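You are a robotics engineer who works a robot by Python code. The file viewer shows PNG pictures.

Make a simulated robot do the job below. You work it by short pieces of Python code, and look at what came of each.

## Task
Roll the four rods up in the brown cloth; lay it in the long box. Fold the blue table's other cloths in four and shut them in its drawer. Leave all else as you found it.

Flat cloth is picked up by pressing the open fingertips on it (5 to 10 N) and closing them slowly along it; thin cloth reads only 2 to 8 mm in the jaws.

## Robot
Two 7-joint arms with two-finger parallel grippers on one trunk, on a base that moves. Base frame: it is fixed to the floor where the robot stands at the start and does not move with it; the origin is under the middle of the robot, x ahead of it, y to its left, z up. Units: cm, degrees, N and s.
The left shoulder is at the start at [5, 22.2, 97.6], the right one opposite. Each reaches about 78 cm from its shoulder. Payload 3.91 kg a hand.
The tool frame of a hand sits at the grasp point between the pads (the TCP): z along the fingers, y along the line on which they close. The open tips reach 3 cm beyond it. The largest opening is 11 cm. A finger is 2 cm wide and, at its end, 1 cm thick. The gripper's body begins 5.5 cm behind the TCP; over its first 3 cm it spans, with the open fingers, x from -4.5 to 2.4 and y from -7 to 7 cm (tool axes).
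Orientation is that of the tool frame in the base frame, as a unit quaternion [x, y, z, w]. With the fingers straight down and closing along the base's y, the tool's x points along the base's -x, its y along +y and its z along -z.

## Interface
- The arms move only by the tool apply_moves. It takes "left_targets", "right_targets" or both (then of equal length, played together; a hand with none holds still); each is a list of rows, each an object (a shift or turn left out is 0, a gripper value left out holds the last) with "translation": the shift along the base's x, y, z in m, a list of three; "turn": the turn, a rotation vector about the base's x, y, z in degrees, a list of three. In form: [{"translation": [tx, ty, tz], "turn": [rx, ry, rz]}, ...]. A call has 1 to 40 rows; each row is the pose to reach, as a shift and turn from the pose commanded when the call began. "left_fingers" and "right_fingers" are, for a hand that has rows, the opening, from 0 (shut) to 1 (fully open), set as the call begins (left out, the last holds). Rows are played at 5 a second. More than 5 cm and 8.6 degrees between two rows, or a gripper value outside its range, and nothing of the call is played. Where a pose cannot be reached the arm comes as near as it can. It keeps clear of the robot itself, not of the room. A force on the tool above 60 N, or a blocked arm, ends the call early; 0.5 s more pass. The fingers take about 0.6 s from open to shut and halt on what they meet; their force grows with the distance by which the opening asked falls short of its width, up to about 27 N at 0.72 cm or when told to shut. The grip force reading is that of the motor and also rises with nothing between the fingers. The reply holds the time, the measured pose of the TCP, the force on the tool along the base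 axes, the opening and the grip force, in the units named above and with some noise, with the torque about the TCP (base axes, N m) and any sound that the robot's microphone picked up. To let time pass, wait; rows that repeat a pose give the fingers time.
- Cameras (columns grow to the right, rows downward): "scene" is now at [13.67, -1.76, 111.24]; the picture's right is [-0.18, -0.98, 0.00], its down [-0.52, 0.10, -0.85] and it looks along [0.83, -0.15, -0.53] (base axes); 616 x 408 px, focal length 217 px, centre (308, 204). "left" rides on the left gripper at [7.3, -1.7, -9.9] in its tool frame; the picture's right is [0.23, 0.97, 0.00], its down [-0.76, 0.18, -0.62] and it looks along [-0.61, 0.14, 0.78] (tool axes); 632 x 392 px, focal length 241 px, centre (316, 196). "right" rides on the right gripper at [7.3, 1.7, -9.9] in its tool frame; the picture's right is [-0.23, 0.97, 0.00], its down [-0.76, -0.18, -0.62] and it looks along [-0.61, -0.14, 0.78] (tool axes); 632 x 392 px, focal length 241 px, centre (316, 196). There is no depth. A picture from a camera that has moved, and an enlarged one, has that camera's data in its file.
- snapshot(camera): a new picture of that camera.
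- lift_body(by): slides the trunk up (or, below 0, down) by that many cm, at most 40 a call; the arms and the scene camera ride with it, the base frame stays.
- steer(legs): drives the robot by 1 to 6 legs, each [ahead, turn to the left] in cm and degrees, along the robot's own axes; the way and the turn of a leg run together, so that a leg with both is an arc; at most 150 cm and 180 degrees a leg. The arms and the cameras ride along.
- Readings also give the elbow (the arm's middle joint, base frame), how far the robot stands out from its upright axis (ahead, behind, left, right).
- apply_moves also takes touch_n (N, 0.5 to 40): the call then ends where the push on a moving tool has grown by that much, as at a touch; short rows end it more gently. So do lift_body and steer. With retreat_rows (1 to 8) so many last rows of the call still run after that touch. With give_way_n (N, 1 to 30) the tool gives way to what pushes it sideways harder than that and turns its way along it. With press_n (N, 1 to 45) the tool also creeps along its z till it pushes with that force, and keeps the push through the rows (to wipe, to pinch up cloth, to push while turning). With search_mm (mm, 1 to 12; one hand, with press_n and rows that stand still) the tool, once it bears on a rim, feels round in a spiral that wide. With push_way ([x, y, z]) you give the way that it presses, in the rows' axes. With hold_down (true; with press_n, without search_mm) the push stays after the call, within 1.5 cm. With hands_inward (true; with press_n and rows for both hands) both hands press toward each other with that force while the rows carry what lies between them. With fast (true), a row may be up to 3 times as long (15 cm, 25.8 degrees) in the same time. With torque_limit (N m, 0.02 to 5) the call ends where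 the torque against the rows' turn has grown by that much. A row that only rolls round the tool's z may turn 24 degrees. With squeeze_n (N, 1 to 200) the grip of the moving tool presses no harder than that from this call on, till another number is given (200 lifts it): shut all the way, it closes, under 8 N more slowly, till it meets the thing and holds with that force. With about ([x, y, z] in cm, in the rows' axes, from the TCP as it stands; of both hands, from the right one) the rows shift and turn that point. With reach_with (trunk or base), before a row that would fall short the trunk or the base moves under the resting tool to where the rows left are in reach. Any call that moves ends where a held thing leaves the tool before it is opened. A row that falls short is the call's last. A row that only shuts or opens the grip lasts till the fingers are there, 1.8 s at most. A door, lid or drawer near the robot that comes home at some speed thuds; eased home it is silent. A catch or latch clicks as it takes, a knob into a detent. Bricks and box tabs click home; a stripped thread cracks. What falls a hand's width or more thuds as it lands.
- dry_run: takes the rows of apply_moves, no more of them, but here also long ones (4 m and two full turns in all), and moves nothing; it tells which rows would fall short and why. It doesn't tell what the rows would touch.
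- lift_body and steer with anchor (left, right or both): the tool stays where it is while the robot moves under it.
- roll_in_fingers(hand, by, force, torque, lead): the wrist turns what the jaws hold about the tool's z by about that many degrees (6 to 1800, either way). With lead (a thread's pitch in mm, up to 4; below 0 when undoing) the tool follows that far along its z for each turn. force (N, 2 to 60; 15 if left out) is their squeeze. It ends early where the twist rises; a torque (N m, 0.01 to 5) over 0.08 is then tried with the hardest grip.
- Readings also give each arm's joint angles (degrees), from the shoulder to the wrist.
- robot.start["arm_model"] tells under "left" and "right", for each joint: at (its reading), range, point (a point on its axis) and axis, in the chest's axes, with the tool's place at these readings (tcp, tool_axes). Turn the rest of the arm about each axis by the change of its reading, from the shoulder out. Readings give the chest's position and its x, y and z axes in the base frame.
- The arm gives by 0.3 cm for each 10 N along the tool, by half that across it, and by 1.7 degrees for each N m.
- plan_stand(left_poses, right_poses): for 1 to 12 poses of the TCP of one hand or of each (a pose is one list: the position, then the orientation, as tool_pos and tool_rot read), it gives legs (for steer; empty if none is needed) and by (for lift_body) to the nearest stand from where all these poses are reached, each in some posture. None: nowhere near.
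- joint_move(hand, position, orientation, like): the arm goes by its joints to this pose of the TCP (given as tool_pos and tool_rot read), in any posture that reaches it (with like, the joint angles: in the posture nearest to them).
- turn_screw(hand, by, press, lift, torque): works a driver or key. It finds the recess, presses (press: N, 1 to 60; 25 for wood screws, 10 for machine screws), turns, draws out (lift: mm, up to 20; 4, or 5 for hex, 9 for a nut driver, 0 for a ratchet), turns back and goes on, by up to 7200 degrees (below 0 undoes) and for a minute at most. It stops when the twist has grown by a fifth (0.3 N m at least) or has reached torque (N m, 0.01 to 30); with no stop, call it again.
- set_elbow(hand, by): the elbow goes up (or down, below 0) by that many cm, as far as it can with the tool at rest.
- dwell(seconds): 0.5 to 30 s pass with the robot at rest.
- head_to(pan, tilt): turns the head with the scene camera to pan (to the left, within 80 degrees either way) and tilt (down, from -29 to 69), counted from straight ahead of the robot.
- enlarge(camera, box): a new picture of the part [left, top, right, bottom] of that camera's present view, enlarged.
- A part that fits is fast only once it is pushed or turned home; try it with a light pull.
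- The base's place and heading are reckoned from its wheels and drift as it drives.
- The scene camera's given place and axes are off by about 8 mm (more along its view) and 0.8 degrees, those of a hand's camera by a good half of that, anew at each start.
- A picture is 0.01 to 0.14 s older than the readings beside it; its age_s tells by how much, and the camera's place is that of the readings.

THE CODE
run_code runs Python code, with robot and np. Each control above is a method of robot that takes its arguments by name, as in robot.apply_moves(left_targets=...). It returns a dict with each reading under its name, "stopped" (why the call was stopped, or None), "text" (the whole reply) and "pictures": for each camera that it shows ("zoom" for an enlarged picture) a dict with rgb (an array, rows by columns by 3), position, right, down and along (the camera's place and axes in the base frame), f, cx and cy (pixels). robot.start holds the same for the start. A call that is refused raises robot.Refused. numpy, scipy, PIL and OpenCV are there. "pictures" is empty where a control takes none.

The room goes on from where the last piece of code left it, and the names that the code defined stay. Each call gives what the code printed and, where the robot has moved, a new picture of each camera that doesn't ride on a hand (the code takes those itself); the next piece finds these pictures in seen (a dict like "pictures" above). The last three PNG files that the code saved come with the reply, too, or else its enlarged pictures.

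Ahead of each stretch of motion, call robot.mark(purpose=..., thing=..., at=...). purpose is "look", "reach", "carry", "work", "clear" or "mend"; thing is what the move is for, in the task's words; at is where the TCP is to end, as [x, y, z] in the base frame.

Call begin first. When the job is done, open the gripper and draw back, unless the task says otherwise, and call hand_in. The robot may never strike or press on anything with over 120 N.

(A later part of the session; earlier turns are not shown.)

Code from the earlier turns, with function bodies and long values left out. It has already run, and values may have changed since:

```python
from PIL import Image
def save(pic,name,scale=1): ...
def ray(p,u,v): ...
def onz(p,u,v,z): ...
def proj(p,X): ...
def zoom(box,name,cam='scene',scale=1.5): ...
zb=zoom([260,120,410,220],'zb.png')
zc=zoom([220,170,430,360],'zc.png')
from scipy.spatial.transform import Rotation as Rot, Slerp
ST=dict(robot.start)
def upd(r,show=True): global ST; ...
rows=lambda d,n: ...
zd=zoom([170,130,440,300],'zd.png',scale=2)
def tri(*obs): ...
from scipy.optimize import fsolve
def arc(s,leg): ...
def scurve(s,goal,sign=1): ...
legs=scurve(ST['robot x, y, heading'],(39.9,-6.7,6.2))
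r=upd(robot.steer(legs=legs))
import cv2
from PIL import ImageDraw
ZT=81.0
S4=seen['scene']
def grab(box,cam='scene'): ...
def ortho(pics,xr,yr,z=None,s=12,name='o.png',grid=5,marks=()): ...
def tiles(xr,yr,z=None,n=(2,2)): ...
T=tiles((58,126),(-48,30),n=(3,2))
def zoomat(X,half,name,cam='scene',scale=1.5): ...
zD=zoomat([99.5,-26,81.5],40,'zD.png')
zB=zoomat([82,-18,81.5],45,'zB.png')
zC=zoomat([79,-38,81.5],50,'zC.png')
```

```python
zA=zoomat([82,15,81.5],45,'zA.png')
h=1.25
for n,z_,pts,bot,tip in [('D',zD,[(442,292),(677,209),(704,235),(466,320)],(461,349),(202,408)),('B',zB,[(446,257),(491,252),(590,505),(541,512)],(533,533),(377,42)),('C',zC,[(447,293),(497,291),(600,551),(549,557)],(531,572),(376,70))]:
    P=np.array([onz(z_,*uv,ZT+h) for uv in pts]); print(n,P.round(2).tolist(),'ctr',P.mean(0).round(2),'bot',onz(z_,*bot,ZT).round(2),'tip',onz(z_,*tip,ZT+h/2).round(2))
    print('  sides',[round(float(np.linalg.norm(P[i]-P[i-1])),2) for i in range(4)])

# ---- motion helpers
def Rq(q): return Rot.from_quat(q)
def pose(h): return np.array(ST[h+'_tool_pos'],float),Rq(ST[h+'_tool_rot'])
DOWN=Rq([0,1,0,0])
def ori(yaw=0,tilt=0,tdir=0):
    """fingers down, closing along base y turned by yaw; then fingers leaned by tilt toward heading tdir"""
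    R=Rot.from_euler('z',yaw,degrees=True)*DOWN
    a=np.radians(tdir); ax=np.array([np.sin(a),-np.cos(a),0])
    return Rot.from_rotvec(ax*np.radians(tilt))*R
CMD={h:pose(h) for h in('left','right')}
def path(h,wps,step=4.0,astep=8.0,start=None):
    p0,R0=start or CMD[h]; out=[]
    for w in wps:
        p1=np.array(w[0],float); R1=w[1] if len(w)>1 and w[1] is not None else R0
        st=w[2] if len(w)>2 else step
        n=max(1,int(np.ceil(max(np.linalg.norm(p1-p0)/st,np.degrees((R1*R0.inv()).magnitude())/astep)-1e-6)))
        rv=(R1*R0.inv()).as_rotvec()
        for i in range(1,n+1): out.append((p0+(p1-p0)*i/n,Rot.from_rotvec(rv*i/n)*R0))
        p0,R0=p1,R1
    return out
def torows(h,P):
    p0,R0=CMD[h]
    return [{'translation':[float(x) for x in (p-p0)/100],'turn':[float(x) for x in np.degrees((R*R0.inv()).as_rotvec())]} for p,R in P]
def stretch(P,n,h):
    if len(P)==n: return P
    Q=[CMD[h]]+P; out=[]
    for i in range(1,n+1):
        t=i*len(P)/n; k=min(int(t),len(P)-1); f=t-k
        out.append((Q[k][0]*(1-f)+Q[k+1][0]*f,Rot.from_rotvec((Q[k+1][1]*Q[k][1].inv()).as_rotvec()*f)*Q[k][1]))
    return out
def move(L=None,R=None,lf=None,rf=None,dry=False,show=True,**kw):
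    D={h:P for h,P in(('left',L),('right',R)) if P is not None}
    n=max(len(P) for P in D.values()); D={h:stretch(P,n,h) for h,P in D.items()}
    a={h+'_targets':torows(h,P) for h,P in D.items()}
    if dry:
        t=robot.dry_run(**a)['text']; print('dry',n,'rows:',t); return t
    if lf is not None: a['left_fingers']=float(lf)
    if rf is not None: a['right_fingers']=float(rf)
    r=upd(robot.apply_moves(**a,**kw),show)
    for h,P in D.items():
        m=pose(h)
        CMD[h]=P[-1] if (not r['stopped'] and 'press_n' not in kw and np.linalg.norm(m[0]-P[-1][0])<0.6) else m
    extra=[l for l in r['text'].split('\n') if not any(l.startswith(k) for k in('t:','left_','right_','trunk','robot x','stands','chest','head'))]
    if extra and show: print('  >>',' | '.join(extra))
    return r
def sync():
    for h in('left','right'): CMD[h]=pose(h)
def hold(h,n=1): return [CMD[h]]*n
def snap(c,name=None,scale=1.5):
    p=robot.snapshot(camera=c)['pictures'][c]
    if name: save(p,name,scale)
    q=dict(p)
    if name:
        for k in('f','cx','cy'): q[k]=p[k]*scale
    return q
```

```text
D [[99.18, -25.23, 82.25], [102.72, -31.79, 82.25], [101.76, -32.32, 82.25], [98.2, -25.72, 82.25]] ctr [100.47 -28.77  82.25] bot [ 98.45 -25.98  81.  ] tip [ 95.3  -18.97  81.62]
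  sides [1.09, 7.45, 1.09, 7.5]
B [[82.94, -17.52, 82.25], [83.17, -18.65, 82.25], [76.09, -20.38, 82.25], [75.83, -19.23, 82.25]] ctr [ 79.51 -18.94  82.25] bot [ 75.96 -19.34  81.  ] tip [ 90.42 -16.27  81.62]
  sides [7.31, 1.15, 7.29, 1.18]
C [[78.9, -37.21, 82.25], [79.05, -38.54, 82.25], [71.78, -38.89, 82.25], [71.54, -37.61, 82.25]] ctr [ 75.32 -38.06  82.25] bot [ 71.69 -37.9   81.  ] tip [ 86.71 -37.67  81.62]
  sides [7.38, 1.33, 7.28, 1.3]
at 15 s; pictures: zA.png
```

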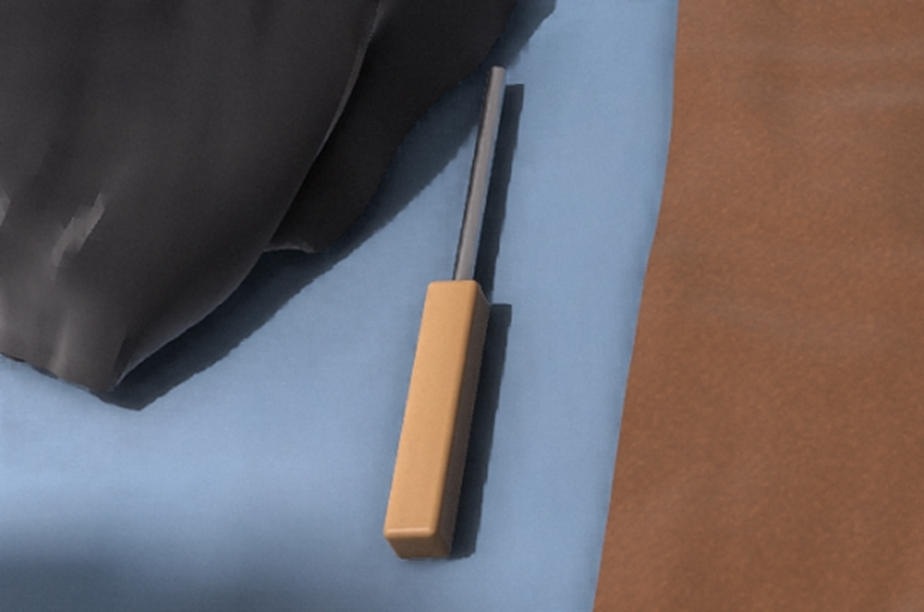

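```python
h=1.05
def rodinfo(z_,pts,tip):
    P=np.array([onz(z_,*uv,ZT+h) for uv in pts]); c=P.mean(0); t=onz(z_,*tip,ZT+h/2); d=(t-c)[:2]
    return c,np.degrees(np.arctan2(d[1],d[0]))
RODS={n:rodinfo(*a) for n,a in dict(A=(zA,[(430,282),(476,281),(436,533),(386,530)],(498,71)),D=(zD,[(442,292),(677,209),(704,235),(466,320)],(202,408)),B=(zB,[(446,257),(491,252),(590,505),(541,512)],(377,42)),C=(zC,[(447,293),(497,291),(600,551),(549,557)],(376,70))).items()}
print(RODS)
def uv(a): return np.array([np.cos(np.radians(a)),np.sin(np.radians(a)),0])
Z=np.array([0,0,1.])
def at(p,z): return np.array([p[0],p[1],z],float)
sync()
gA=RODS['A'][0]+1.2*uv(RODS['A'][1]); gD=RODS['D'][0]+1.2*uv(RODS['D'][1])
PL=path('left',[(at(gA-3*uv(6),97),ori(RODS['A'][1])),(at(gA,90),None)])
PR=path('right',[(at(gD-3*uv(6),95),ori(RODS['D'][1]-180)),(at(gD,90),None)])
move(PL,PR,dry=True)
move(None,PR+[(at(gD,84.1),PR[-1][1])],dry=True)
```

```text
{'A': (array([78.744929  , 14.72126785, 82.05      ]), np.float64(6.781944347691622)), 'D': (array([100.6879075 , -28.86357877,  82.05      ]), np.float64(118.2160871588089)), 'B': (array([ 79.63508609, -18.99720528,  82.05      ]), np.float64(13.953941029420005)), 'C': (array([ 75.42805849, -38.20005996,  82.05      ]), np.float64(2.329059543702206))}
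dry 11 rows: every row is in reach
dry 12 rows: every row is in reach
at 15 s; pictures: scene
```

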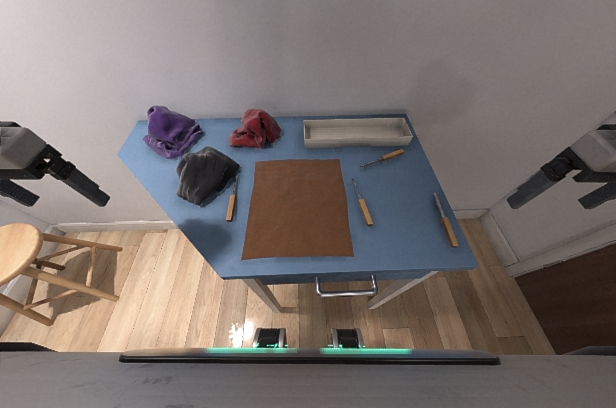

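```python
robot.mark(purpose='reach',thing='rods',at=list(at(gD,84.2)))
r=move(PL,PR,lf=0.36,rf=0.36)
print(r['text'])
hl=snap('left','hl.png'); hr=snap('right','hr.png')
```

```text
t=18.9 stop=None
 L [79.97, 14.79, 89.96] q[-0.06, 0.998, 0.0, -0.003] F[-0.4, 1.2, 0.8] w3.92 g0.1
 R [100.04, -27.88, 89.93] q[0.513, 0.859, 0.001, -0.003] F[0.4, -0.2, 0.7] w4.0 g0.1
  >> left joints allow a turn about the tool's z of: [50.0, -290.0] | right joints allow a turn about the tool's z of: [270.0, -70.0] | stops so far: 1
t: 18.9
left_tool_pos: [79.97, 14.79, 89.96]
left_tool_rot: [-0.06, 0.998, 0.0, -0.003]
left_force: [-0.4, 1.2, 0.8]
left_wrist_torque: [-0.14, -0.38, 0.08]
left_width: 3.92
left_grip_force: 0.1
left_joint angles: [83.0, 46.6, -97.7, 104.3, -97.7, 79.0, -118.1]
left_elbow: [62.3, 36.8, 114.8]
right_tool_pos: [100.04, -27.88, 89.93]
right_tool_rot: [0.513, 0.859, 0.001, -0.003]
right_force: [0.4, -0.2, 0.7]
right_wrist_torque: [0.21, 0.2, 0.03]
right_width: 4.0
right_grip_force: 0.1
right_joint angles: [74.9, 22.9, -73.2, 43.2, -107.0, 87.3, -95.8]
right_elbow: [72.79, -37.2, 111.0]
left joints allow a turn about the tool's z of: [50.0, -290.0]
right joints allow a turn about the tool's z of: [270.0, -70.0]
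trunk travel left (down, up): [-41.9, 6.3]
robot x, y, heading: [38.51, -7.3, 3.9]
stands out: [66.0, 29.0, 49.0, 39.0]
chest position: [38.45, -7.35, 117.73]
chest axes: [[0.9978, 0.0657, 0.0001], [-0.0657, 0.9978, 0.0001], [-0.0001, -0.0001, 1.0]]
head pan, tilt: [0.0, 56.0]
stops so far: 1
at 19 s; pictures: scene, hl.png, hr.png
```

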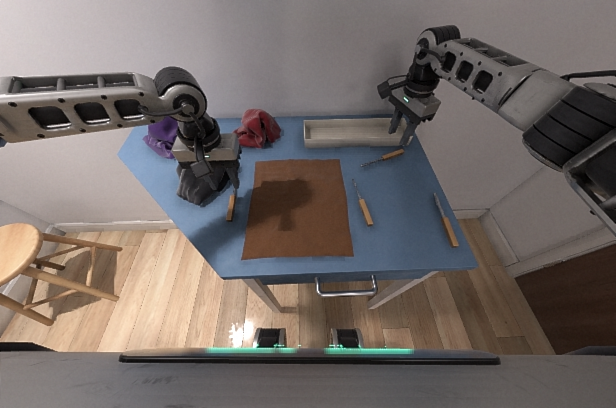

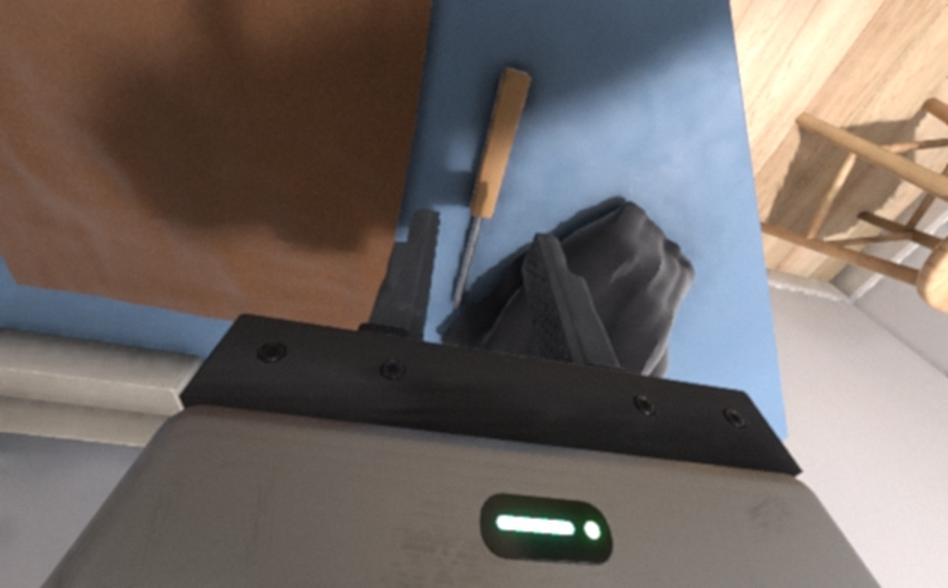

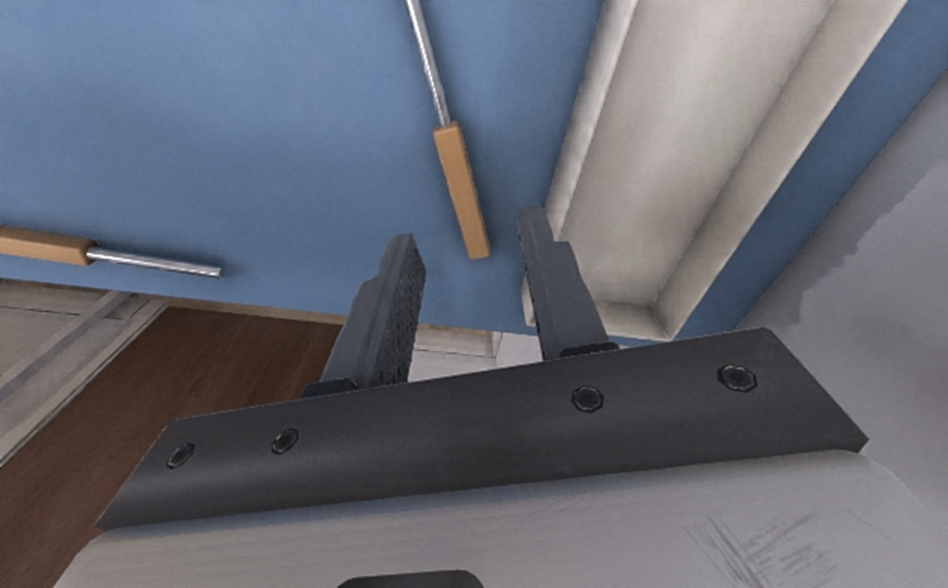

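```python
print('A butt',tri((zA,411,532),(hl,516,71)), onz(hl,516,71,82.05).round(2), onz(zA,411,532,82.05).round(2))
print('A front',tri((zA,453,281),(hl,481,217)), onz(hl,481,217,82.05).round(2), onz(zA,453,281,82.05).round(2))
print('A tip',tri((zA,498,69),(hl,457,304)))
print('D butt',tri((zD,690,222),(hr,480,257)), onz(hr,480,257,82.05).round(2), onz(zD,690,222,82.05).round(2))
print('D front',tri((zD,454,306),(hr,446,129)), onz(hr,446,129,82.05).round(2), onz(zD,454,306,82.05).round(2))
print('C tip',tri((zC,376,68),(hr,221,272)))
def tips(h,w=None):
    p,R=pose(h); w=ST[h+'_width'] if w is None else w
    return np.array([p+R.apply([sx,sy*(w/2+t),3]) for sy in(-1,1) for t in(0,1) for sx in(-1,1)])
def draw(pic,name,pts,col=(0,255,0)):
    I=Image.open(name).convert('RGB');D=ImageDraw.Draw(I)
    for u,v in proj(pic,pts): D.ellipse([u-2,v-2,u+2,v+2],fill=col)
    I.save(name)
zl=zoomat(pose('left')[0],50,'zl.png'); draw(zl,'zl.png',tips('left'))
zr=zoomat(pose('right')[0],50,'zr.png'); draw(zr,'zr.png',tips('right'))
draw(hr,'hr.png',tips('right'))
```

```text
A butt (array([74.51, 14.28, 82.75]), 0.39) [74.35 14.7  82.05] [75.1  14.27 82.05]
A front (array([81.36, 15.19, 82.73]), 0.62) [81.16 15.69 82.05] [82.39 15.18 82.05]
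A tip (array([90.57, 16.96, 79.5 ]), 0.88)
D butt (array([101.24, -31.3 ,  82.95]), 0.31) [101.36 -31.49  82.05] [102.47 -32.16  82.05]
D front (array([ 97.95, -25.09,  82.93]), 0.1) [ 97.96 -25.21  82.05] [ 98.9  -25.56  82.05]
C tip (array([ 86.45, -37.2 ,  81.81]), 0.31)
at 19 s; pictures: zl.png, zr.png, hr.png
```

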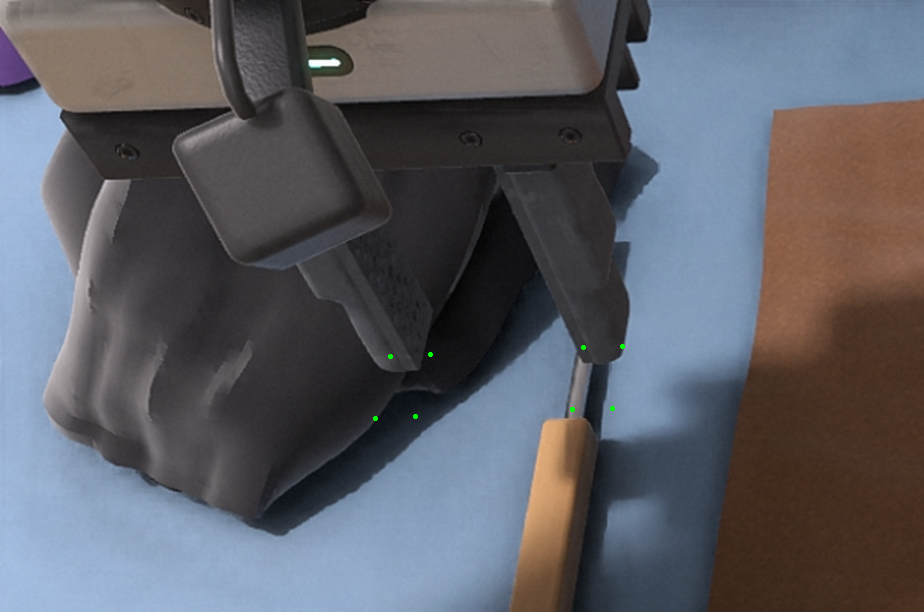

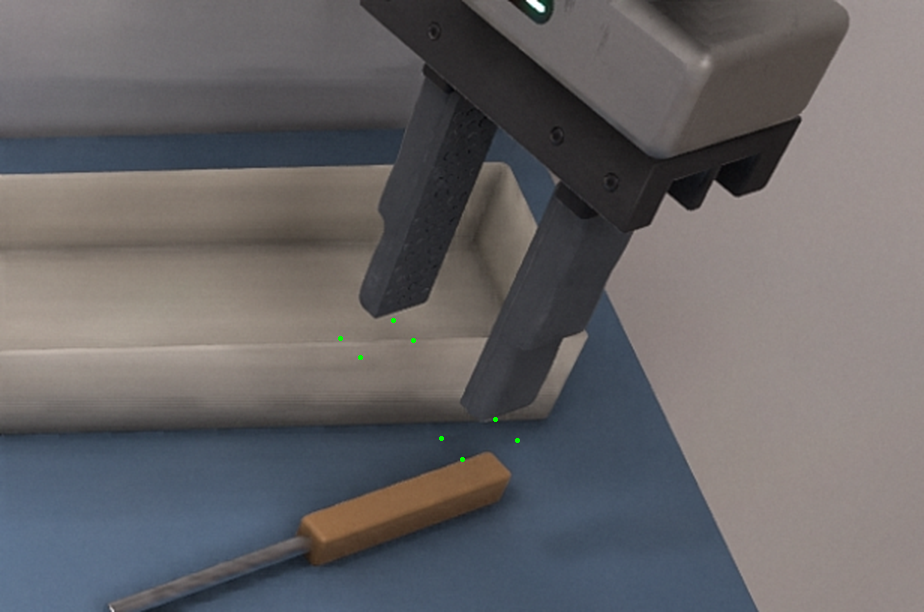

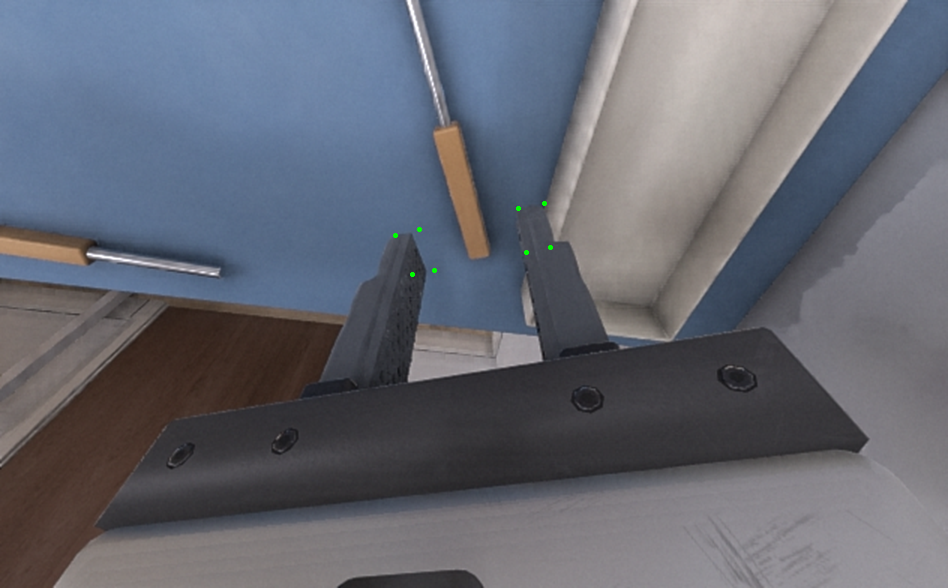

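```python
from scipy.optimize import least_squares
OBS=[]
def addobs(pic,P,R,w,items):
    for (sx,sy),(u,v) in items.items():
        OBS.append(({k:pic[k] for k in('position','right','down','along','f','cx','cy')},np.array(P),R,w,sx,sy,u,v))
addobs(zl,*pose('left'),ST['left_width'],{(1,1):(418,370),(-1,1):(432,318),(1,-1):(583,361)})
addobs(zr,*pose('right'),ST['right_width'],{(1,1):(376,317),(-1,1):(428,301),(1,-1):(461,404)})
s0=robot.start
addobs(zc,s0['left_tool_pos'],Rq(s0['left_tool_rot']),11,{(1,-1):(241,338)})
addobs(zc,s0['right_tool_pos'],Rq(s0['right_tool_rot']),11,{(1,1):(654,349),(1,-1):(846,317),(-1,-1):(824,294)})
def corr(p,c):
    B=np.stack([p['right'],p['down'],p['along']],1); B2=B@Rot.from_rotvec(np.radians(c[3:6])).as_matrix()
    q=dict(p); q['position']=np.array(p['position'])+B@c[:3]; q['right'],q['down'],q['along']=B2.T; return q
def fitcam():
    def res(c):
        r=[]
        for p,P,R,w,sx,sy,u,v in OBS:
            X=P+R.apply([sx*c[6],sy*(w/2+c[7]),3]); q=corr(p,c); d=np.linalg.norm(X-q['position'])
            r+=list((proj(q,X)-[u,v])/p['f']*d/0.1)
        return np.r_[r,c[:3]/[.45,.45,.7],c[3:6]/.5,(c[6]-.9)/.1,(c[7]-.1)/.1]
    s=least_squares(res,np.r_[np.zeros(6),.9,.1]); print('corr',s.x.round(2),'res(mm)',s.fun[:-8].round(1)); return s.x
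CS=fitcam()
C=lambda p:corr(p,CS)
print('A butt',tri((C(zA),411,532),(hl,516,71)))
print('A front',tri((C(zA),453,281),(hl,481,217)))
print('D butt',tri((C(zD),690,222),(hr,480,257)))
print('D front',tri((C(zD),454,306),(hr,446,129)))
print('C tip',tri((C(zC),376,68),(hr,221,272)))
print('corner',tri((C(zb),908,382),(C(zd),1209,432)), tri((C(zd),1209,432),(C(S4),477,266)))
```

```text
corr [-0.03  0.5   0.15 -0.57 -0.19 -0.24  0.89  0.09] res(mm) [ 0.5 -0.1  0.1 -0.9  0.1  0.6  0.3  0.1 -1.2  0.4  0.3 -0.6 -0.1  1.
 -0.5 -0.7  0.3  0.8  0.3 -0.3]
A butt (array([74.51, 14.8 , 80.71]), 0.11)
A front (array([82.14, 15.97, 80.17]), 0.15)
D butt (array([101.46, -31.76,  81.48]), 0.06)
D front (array([ 97.97, -25.29,  81.41]), 0.08)
C tip (array([ 86.04, -37.43,  81.03]), 0.04)
corner (array([ 67.45, -42.65,  79.97]), 0.02) (array([ 67.24, -42.4 ,  80.14]), 0.06)
at 19 s; pictures: none, as the robot has not moved
```

```python
ZT=80.2
RD=dict(A=(zA,[(430,282),(476,281),(436,533),(386,530)],(498,71)),D=(zD,[(442,292),(677,209),(704,235),(466,320)],(202,408)),B=(zB,[(446,257),(491,252),(590,505),(541,512)],(377,42)),C=(zC,[(447,293),(497,291),(600,551),(549,557)],(376,70)))
h=1.1
RODS={n:rodinfo(C(a[0]),a[1],a[2]) for n,a in RD.items()}; print(RODS)
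gA=RODS['A'][0]+1.2*uv(RODS['A'][1]); gD=RODS['D'][0]+1.2*uv(RODS['D'][1])
r=move(path('left',[(at(gA,84.6),ori(RODS['A'][1]))],3),path('right',[(at(gD,84.6),ori(RODS['D'][1]-180))],3))
r=move(path('left',[(at(gA,82.6),)],0.25),path('right',[(at(gD,82.6),)],0.25),touch_n=5)
r=upd(robot.dwell(seconds=0.5)) if False else r
```

```text
{'A': (array([77.87635666, 14.89640514, 81.3       ]), np.float64(6.917980153015762)), 'D': (array([ 99.85234677, -28.52514756,  81.3       ]), np.float64(118.25613645112597)), 'B': (array([ 78.94555502, -18.8586839 ,  81.3       ]), np.float64(14.439878512416232)), 'C': (array([ 74.86032069, -38.13808718,  81.3       ]), np.float64(2.947958199414859))}
t=19.8 stop=None
 L [79.06, 15.04, 84.54] q[-0.06, 0.998, 0.0, -0.003] F[0.1, 0.9, 0.6] w3.92 g0.0
 R [99.33, -27.51, 84.63] q[0.513, 0.859, 0.001, -0.001] F[-0.2, 0.2, 1.1] w4.0 g0.0
  >> left joints allow a turn about the tool's z of: [50.0, -290.0] | right joints allow a turn about the tool's z of: [270.0, -70.0] | stops so far: 1
t=22.1 stop=stopped in row 8 (left hand): the force on the tool changed by as much as was asked; the commanded pose now lies on the row's line, as far along as the tool got
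 L [79.07, 15.08, 83.01] q[-0.06, 0.998, 0.0, -0.002] F[-0.1, 1.2, 0.9] w3.92 g0.0
 R [99.32, -27.51, 83.02] q[0.513, 0.859, 0.001, -0.001] F[0.0, 1.1, 2.3] w4.0 g0.1
  >> left joints allow a turn about the tool's z of: [50.0, -320.0] | right joints allow a turn about the tool's z of: [270.0, -70.0] | stops so far: 1 | stopped in row 8 (left hand): the force on the tool changed by as much as was asked; the commanded pose now lies on the row's line, as far along as the tool got
at 22 s; pictures: scene
```

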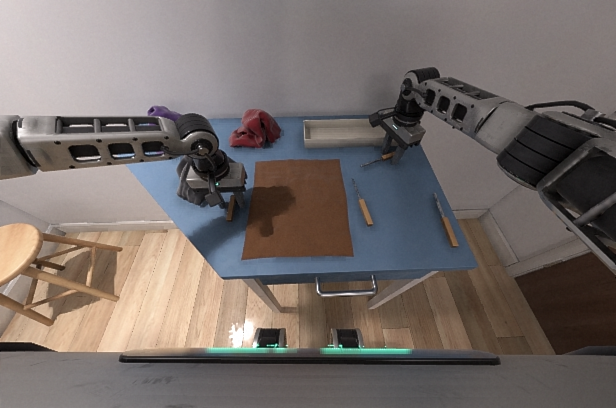

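```python
ZT=80.0
r=move([(at(gA,83.3),CMD['left'][1])]*3,[(at(gD,83.35),CMD['right'][1])]*3,lf=0,rf=0,squeeze_n=20)
T0=[C(p) for p in T]
raw=ortho(T0,(58,126),(-48,30),z=80.2,s=15)
hl=snap('left','hl.png'); hr=snap('right','hr.png')
```

```text
t=23.2 stop=None
 L [79.06, 15.02, 83.23] q[-0.06, 0.998, 0.0, -0.003] F[0.3, 1.1, -0.7] w1.24 g20.0
 R [99.2, -27.41, 83.27] q[0.513, 0.859, 0.0, -0.002] F[-0.2, 1.4, 0.8] w1.24 g19.1
  >> left joints allow a turn about the tool's z of: [50.0, -320.0] | right joints allow a turn about the tool's z of: [270.0, -70.0] | stops so far: 1
at 23 s; pictures: scene, o.png, hl.png, hr.png
```

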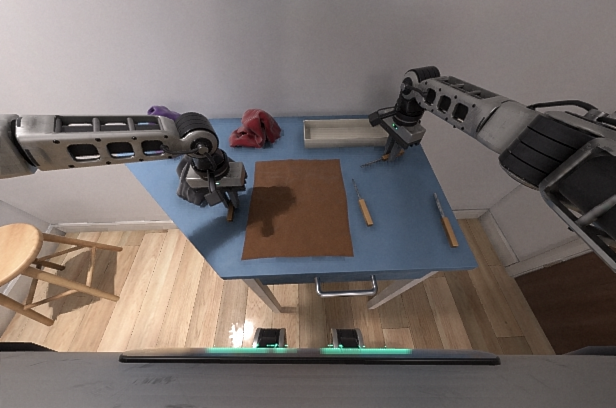

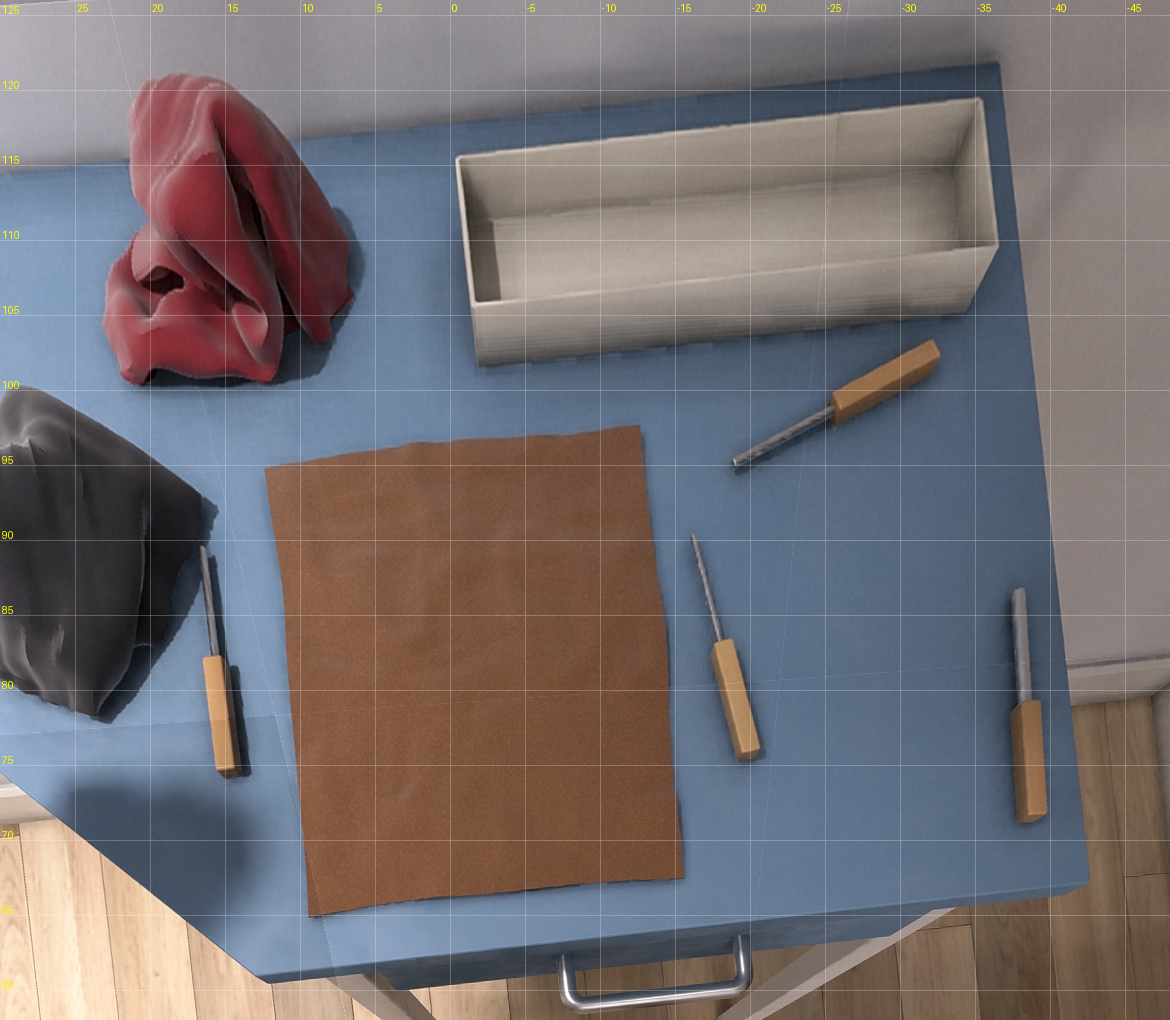

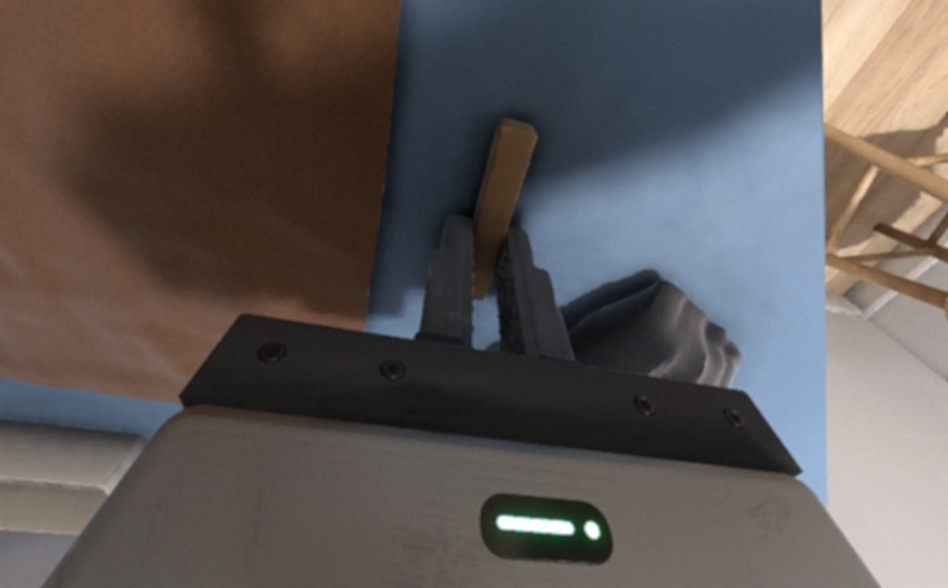

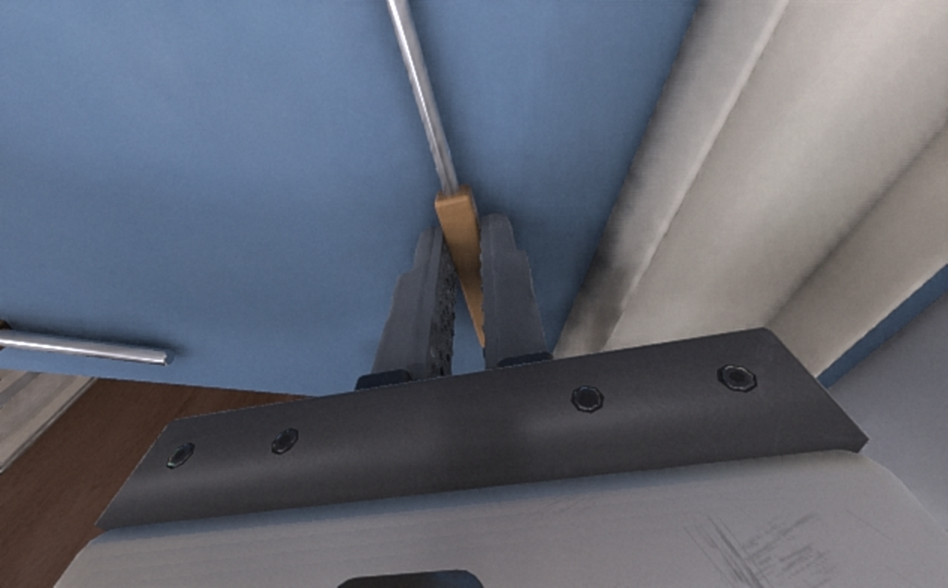

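```python
TH=5.7; U=uv(TH); V=uv(TH+90); O=np.array([66.15,-3.1,0])
def cl(u,v,z): return O+u*U+v*V+z*Z
pA=cl(21.7,-2.45,83.7)
PL=path('left',[(at(gA+[-0.5,-1,0],87),None),(at(pA,87),ori(TH+90)),(at(pA,84.6),None,2.5),(pA,None,1)])
PR=path('right',[(at(gD,87),None,1.2),(cl(21,-26,88),ori(TH-90),1.5)])
move(PL,PR,dry=True)
robot.mark(purpose='carry',thing='rods',at=list(pA))
r=move(PL,PR)
hl=snap('left','hl.png')
```

```text
dry 15 rows: every row is in reach
t=26.6 stop=None
 L [87.95, -3.41, 83.65] q[0.742, -0.67, 0.001, -0.001] F[0.2, 0.8, 0.0] w1.2 g16.1
 R [89.56, -26.93, 88.0] q[0.672, 0.741, -0.001, 0.001] F[0.7, 2.0, -0.2] w1.2 g16.3
  >> left joints allow a turn about the tool's z of: [140.0, -220.0] | right joints allow a turn about the tool's z of: [240.0, -120.0] | stops so far: 1
at 27 s; pictures: scene, hl.png
```

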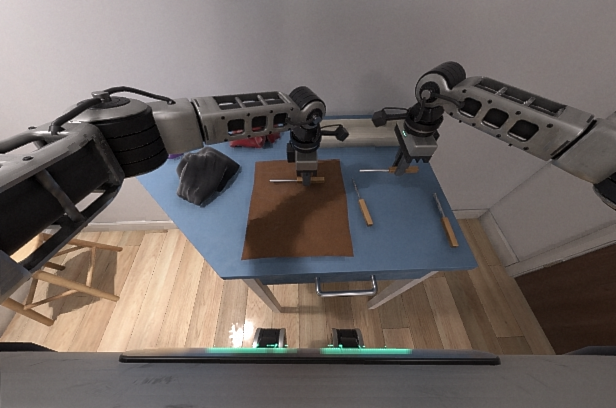

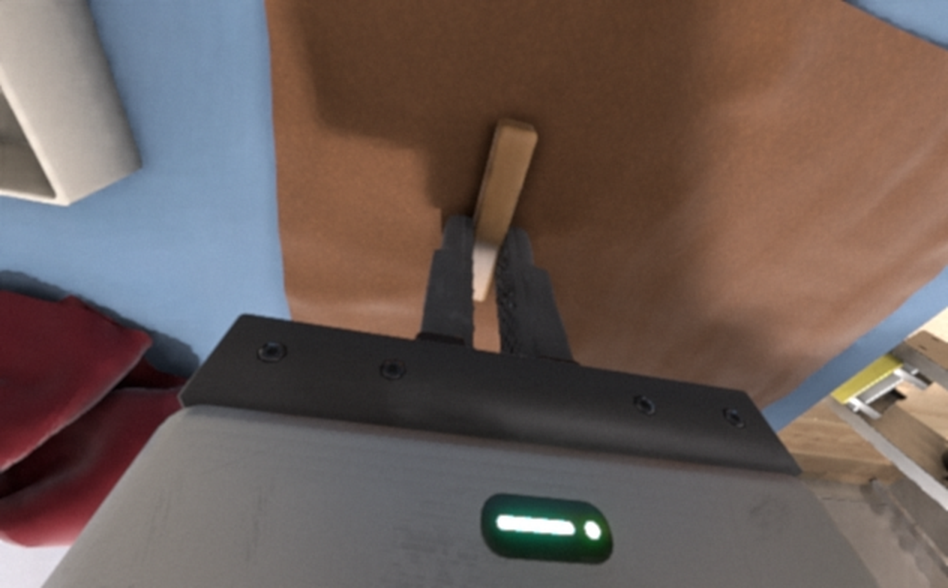

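```python
robot.mark(purpose='clear',thing='rods',at=list(cl(22,22,98)))
r=move(hold('left',2),lf=0.25,show=False)
pD=cl(20.2,-2.45,84.7)
PL=path('left',[(at(pA,88),None),(cl(22,8,94),ori(TH+130)),(cl(22,22,98),ori(TH+200))])
n=len(PL)
PR=hold('right',5)+path('right',[(at(pD,87),None,3),(pD,None,1.2)])
print(n,len(PR)); move(PL,PR,dry=True)
robot.mark(purpose='carry',thing='rods',at=list(pD))
r=move(PL,PR)
hr=snap('right','hr.png')
zz=zoomat(cl(20,0,81),60,'zz.png')
```

```text
16 15
dry 16 rows: every row is in reach
t=31.0 stop=None
 L [85.85, 20.99, 97.97] q[0.974, 0.225, -0.001, 0.001] F[-1.0, -0.8, 0.1] w2.72 g0.0
 R [86.44, -3.47, 84.64] q[0.672, 0.741, -0.002, 0.001] F[-0.2, 1.1, 0.3] w1.2 g16.2
  >> left joints allow a turn about the tool's z of: [230.0, -110.0] | right joints allow a turn about the tool's z of: [220.0, -140.0] | stops so far: 1
at 31 s; pictures: scene, hr.png, zz.png
```

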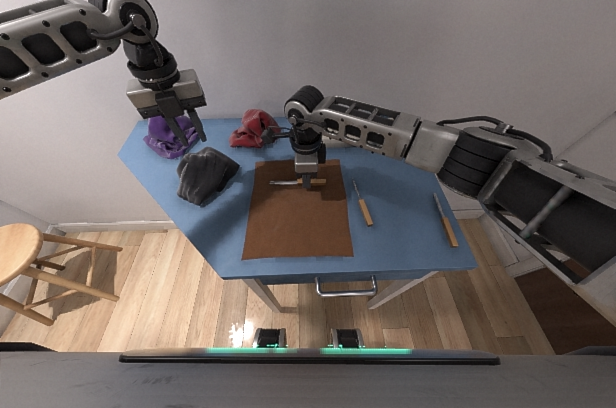

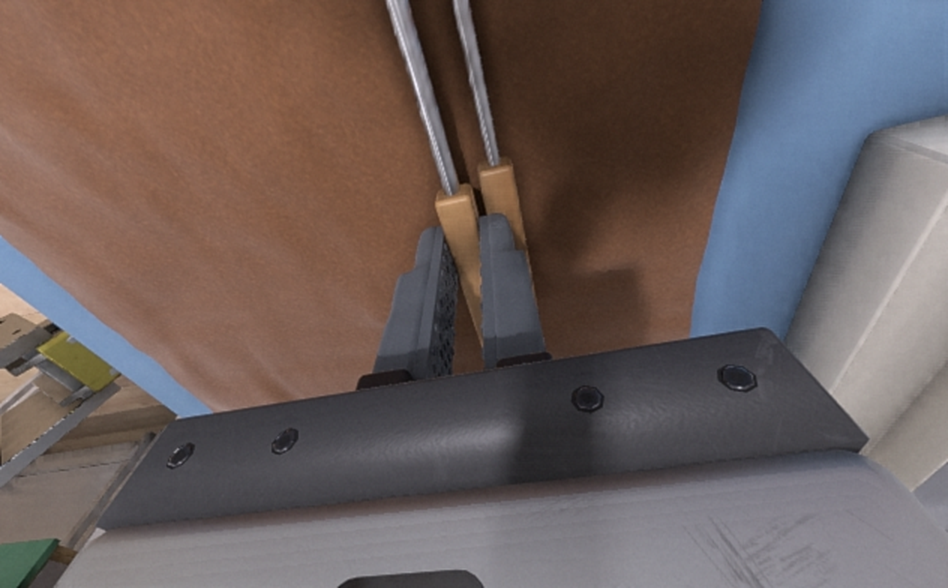

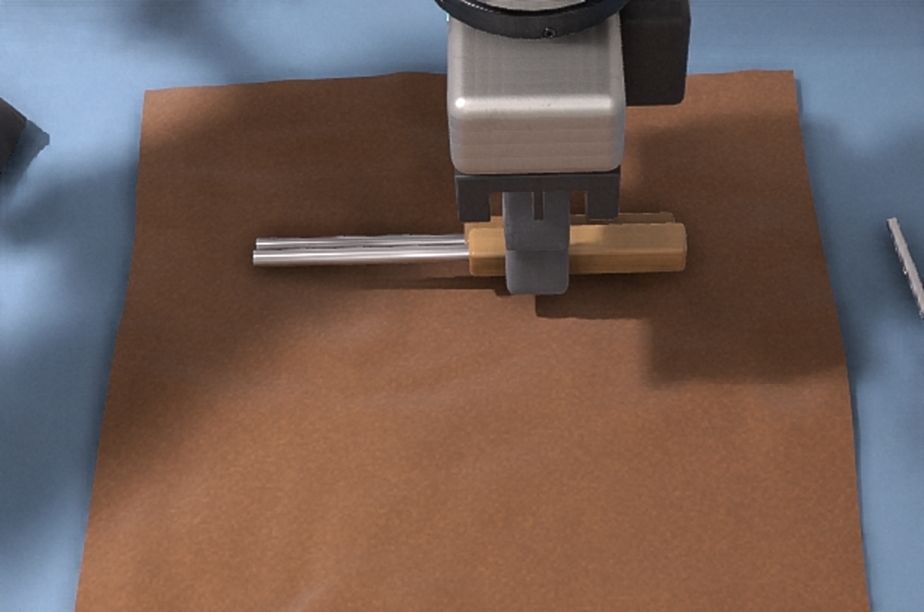

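```python
r=move(None,hold('right',2),rf=0.2,show=False)
gB=RODS['B'][0]+1.2*uv(RODS['B'][1])+[0.15,-0.05,0]
robot.mark(purpose='reach',thing='rods',at=list(at(gB,83.4)))
PR=path('right',[(at(pD,87),None),(at(gB,87),ori(RODS['B'][1]-180)),(at(gB,83.4),None,1.8)])
r=move(None,PR,rf=0.36)
hr=snap('right','hr.png')
zz=zoomat(cl(20,0,81),60,'zz.png')
```

```text
t=35.0 stop=None
 L [85.85, 20.94, 97.94] q[0.975, 0.223, 0.0, 0.0] F[-1.1, -0.5, 0.3] w2.72 g0.0
 R [80.19, -18.57, 83.35] q[0.992, 0.124, -0.001, -0.001] F[1.2, 1.5, 1.1] w3.92 g0.0
  >> right joints allow a turn about the tool's z of: [150.0, -230.0] | stops so far: 1
at 35 s; pictures: scene, hr.png, zz.png
```

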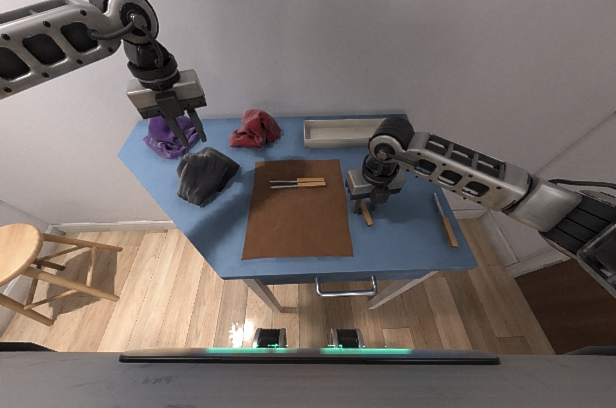

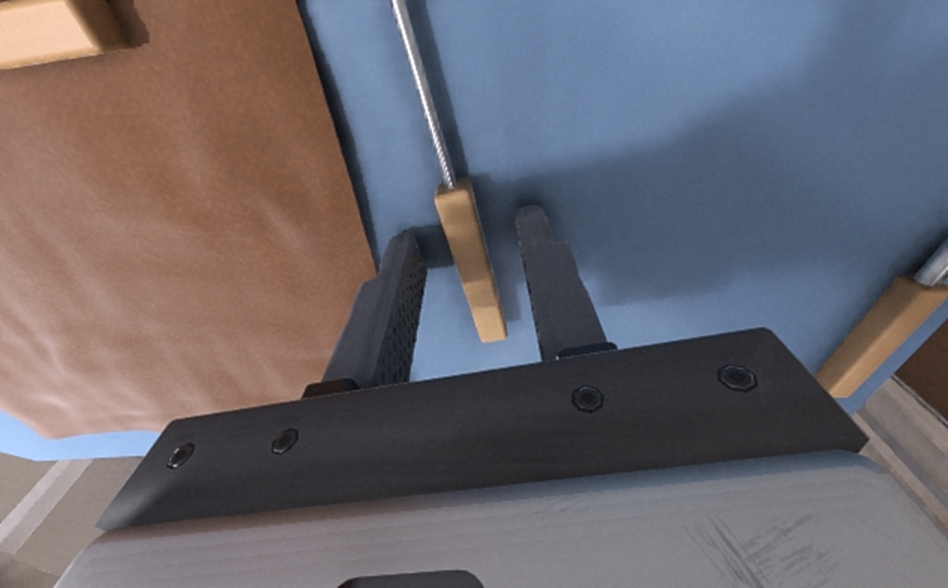

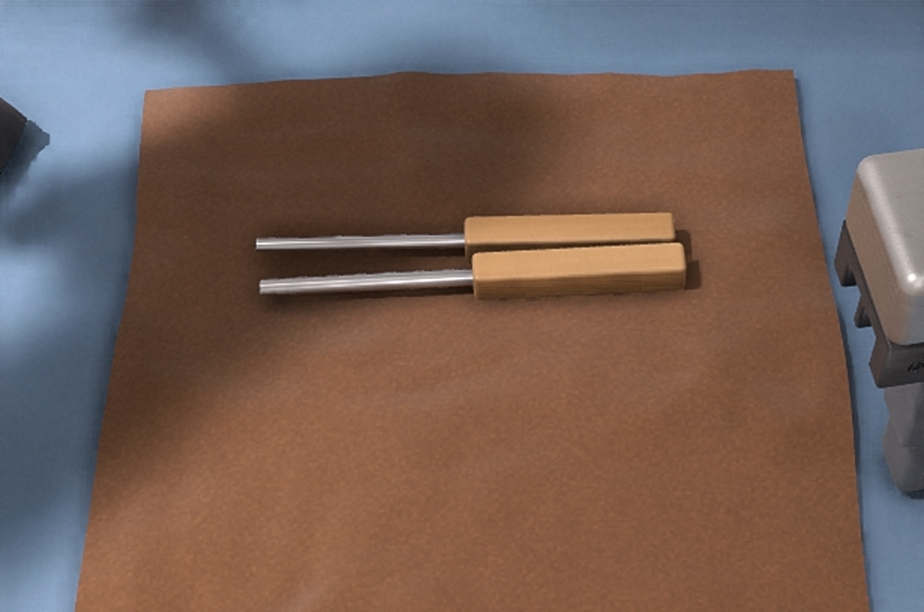

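```python
def tocl(p): return np.array([(p-O)@U,(p-O)@V,p[2]]).round(2)
for n,q in dict(Dfl=(474,253),Dnl=(474,276),Dnr=(686,266),Anl=(466,236),Afl=(467,217)).items(): print(n,tocl(onz(C(zz),*q,81.5)))
r=move(None,hold('right',3),rf=0)
pB=cl(18.5,-2.45,84.65)
robot.mark(purpose='carry',thing='rods',at=list(pB))
PR=path('right',[(at(gB,87),None),(at(pB,87),ori(TH-90+1)),(pB,None,1.2)])
r=move(None,PR)
hr=snap('right','hr.png')
```

```text
Dfl [20.56 -0.21 81.5 ]
Dnl [19.53 -0.21 81.5 ]
Dnr [19.76 -7.61 81.5 ]
Anl [2.133e+01 7.000e-02 8.150e+01]
Afl [2.221e+01 3.000e-02 8.150e+01]
t=36.6 stop=None
 L [85.85, 20.94, 97.94] q[0.975, 0.223, 0.0, 0.0] F[-1.1, -0.5, 0.2] w2.72 g0.1
 R [80.18, -18.55, 83.36] q[0.992, 0.124, -0.001, -0.001] F[1.1, 1.5, 1.0] w1.2 g16.2
  >> right joints allow a turn about the tool's z of: [150.0, -230.0] | stops so far: 1
t=39.8 stop=None
 L [85.85, 20.94, 97.93] q[0.975, 0.223, -0.001, 0.0] F[-1.1, -0.1, 0.2] w2.72 g0.1
 R [84.74, -3.65, 84.58] q[0.665, 0.747, 0.001, -0.001] F[0.2, 1.6, -0.3] w1.2 g16.4
  >> right joints allow a turn about the tool's z of: [220.0, -140.0] | stops so far: 1
at 40 s; pictures: scene, hr.png
```

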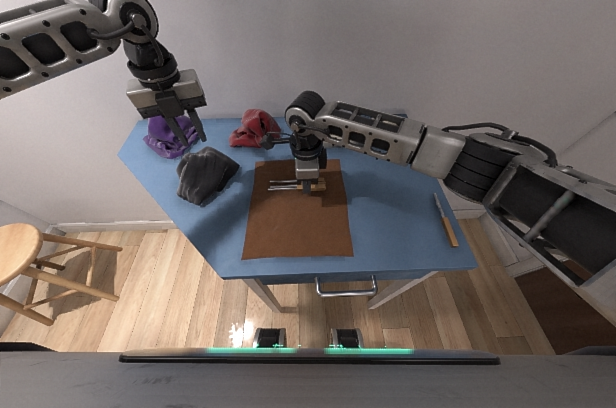

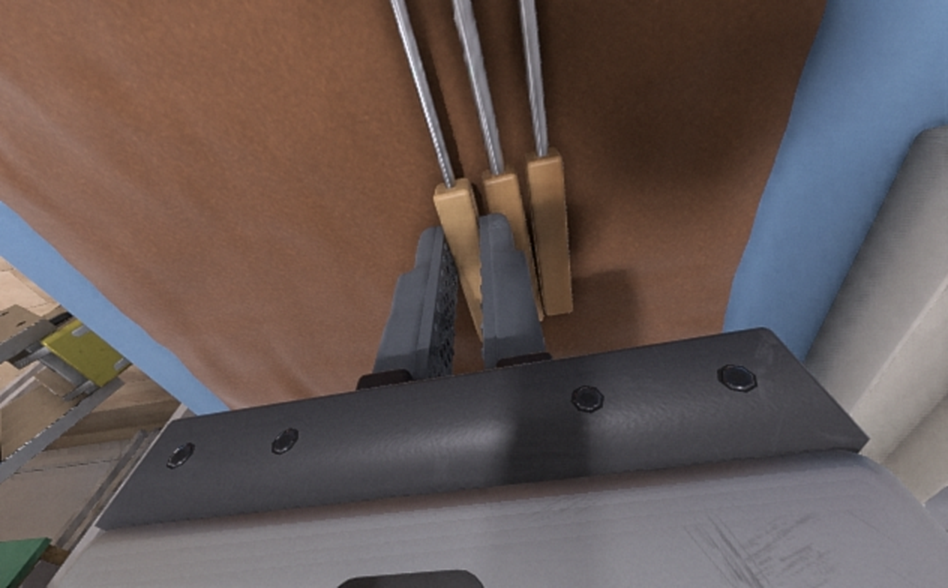

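```python
r=move(None,hold('right',2),rf=0.2,show=False)
gC=RODS['C'][0]+1.3*uv(RODS['C'][1])+[0.1,-0.1,0]
robot.mark(purpose='reach',thing='rods',at=list(at(gC,83.4)))
PR=path('right',[(at(pB,87),None),(at(gC,87),ori(RODS['C'][1]-180)),(at(gC,83.4),None,1.8)])
r=move(None,PR,rf=0.36)
hr=snap('right','hr.png')
zz=zoomat(cl(20,0,81),60,'zz.png')
```

```text
t=44.0 stop=None
 L [85.85, 20.94, 97.94] q[0.975, 0.223, 0.0, 0.0] F[-0.8, 0.7, 0.5] w2.72 g0.0
 R [76.22, -38.2, 83.31] q[1.0, 0.024, 0.0, -0.002] F[1.3, 0.3, 1.6] w3.92 g0.0
  >> right joints allow a turn about the tool's z of: [130.0, -210.0] | stops so far: 1
at 44 s; pictures: scene, hr.png, zz.png
```

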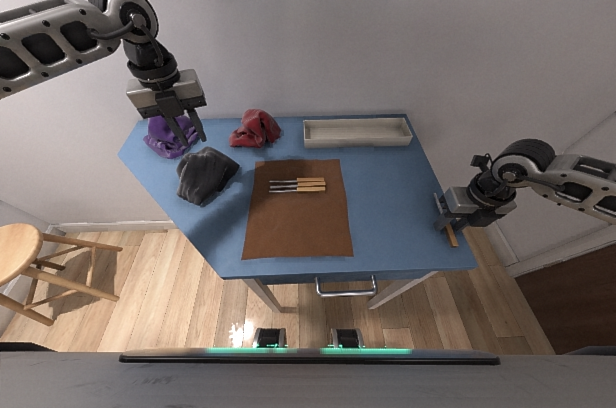

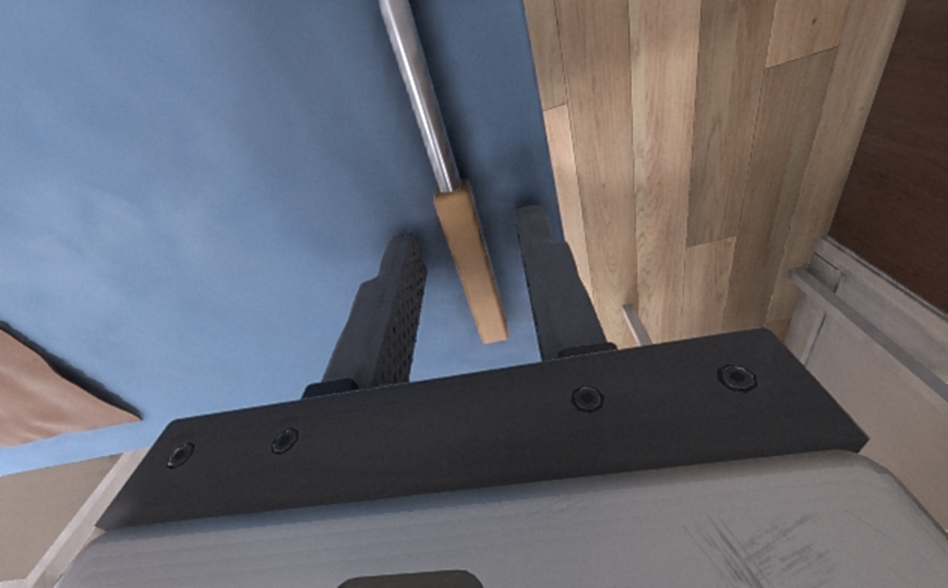

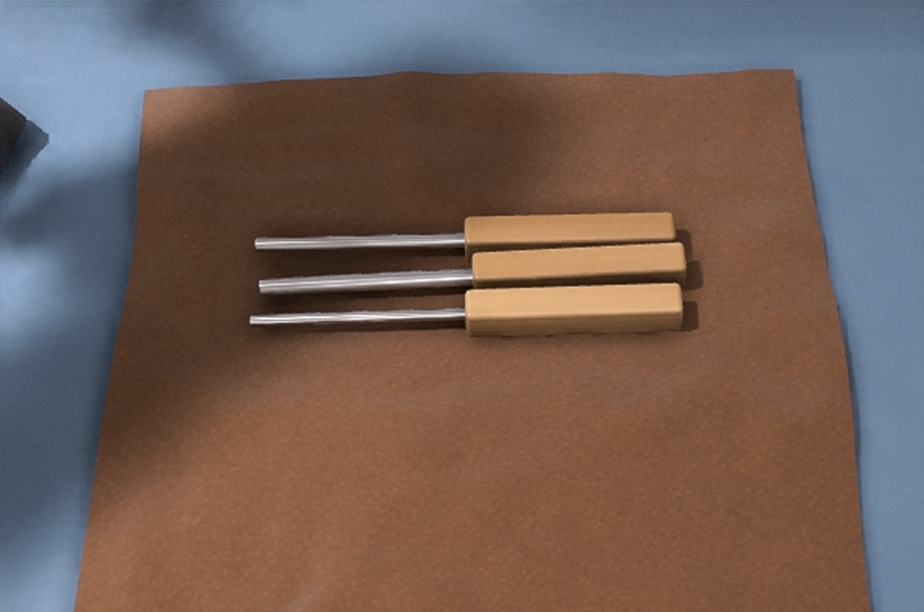

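```python
for n,q in dict(Bnl=(467,316),Bnr=(683,311)).items(): print(n,tocl(onz(C(zz),*q,81.5)))
r=move(None,hold('right',3),rf=0,show=False); print(r['right_width'])
pC=cl(17.1,-2.45,84.6)
robot.mark(purpose='carry',thing='rods',at=list(pC))
PR=path('right',[(at(gC,87),None),(at(pC,87),ori(TH-90)),(pC,None,1.2)])
r=move(None,PR)
hr=snap('right','hr.png')
```

```text
Bnl [1.78e+01 4.00e-02 8.15e+01]
Bnr [17.8  -7.35 81.5 ]
1.2
t=49.5 stop=None
 L [85.85, 20.94, 97.94] q[0.975, 0.223, -0.001, 0.0] F[-0.9, 0.5, -0.5] w2.72 g0.0
 R [83.37, -3.8, 84.58] q[0.671, 0.741, -0.002, 0.001] F[0.5, 0.0, 0.2] w1.2 g18.2
  >> right joints allow a turn about the tool's z of: [220.0, -150.0] | stops so far: 1
at 50 s; pictures: scene, hr.png
```

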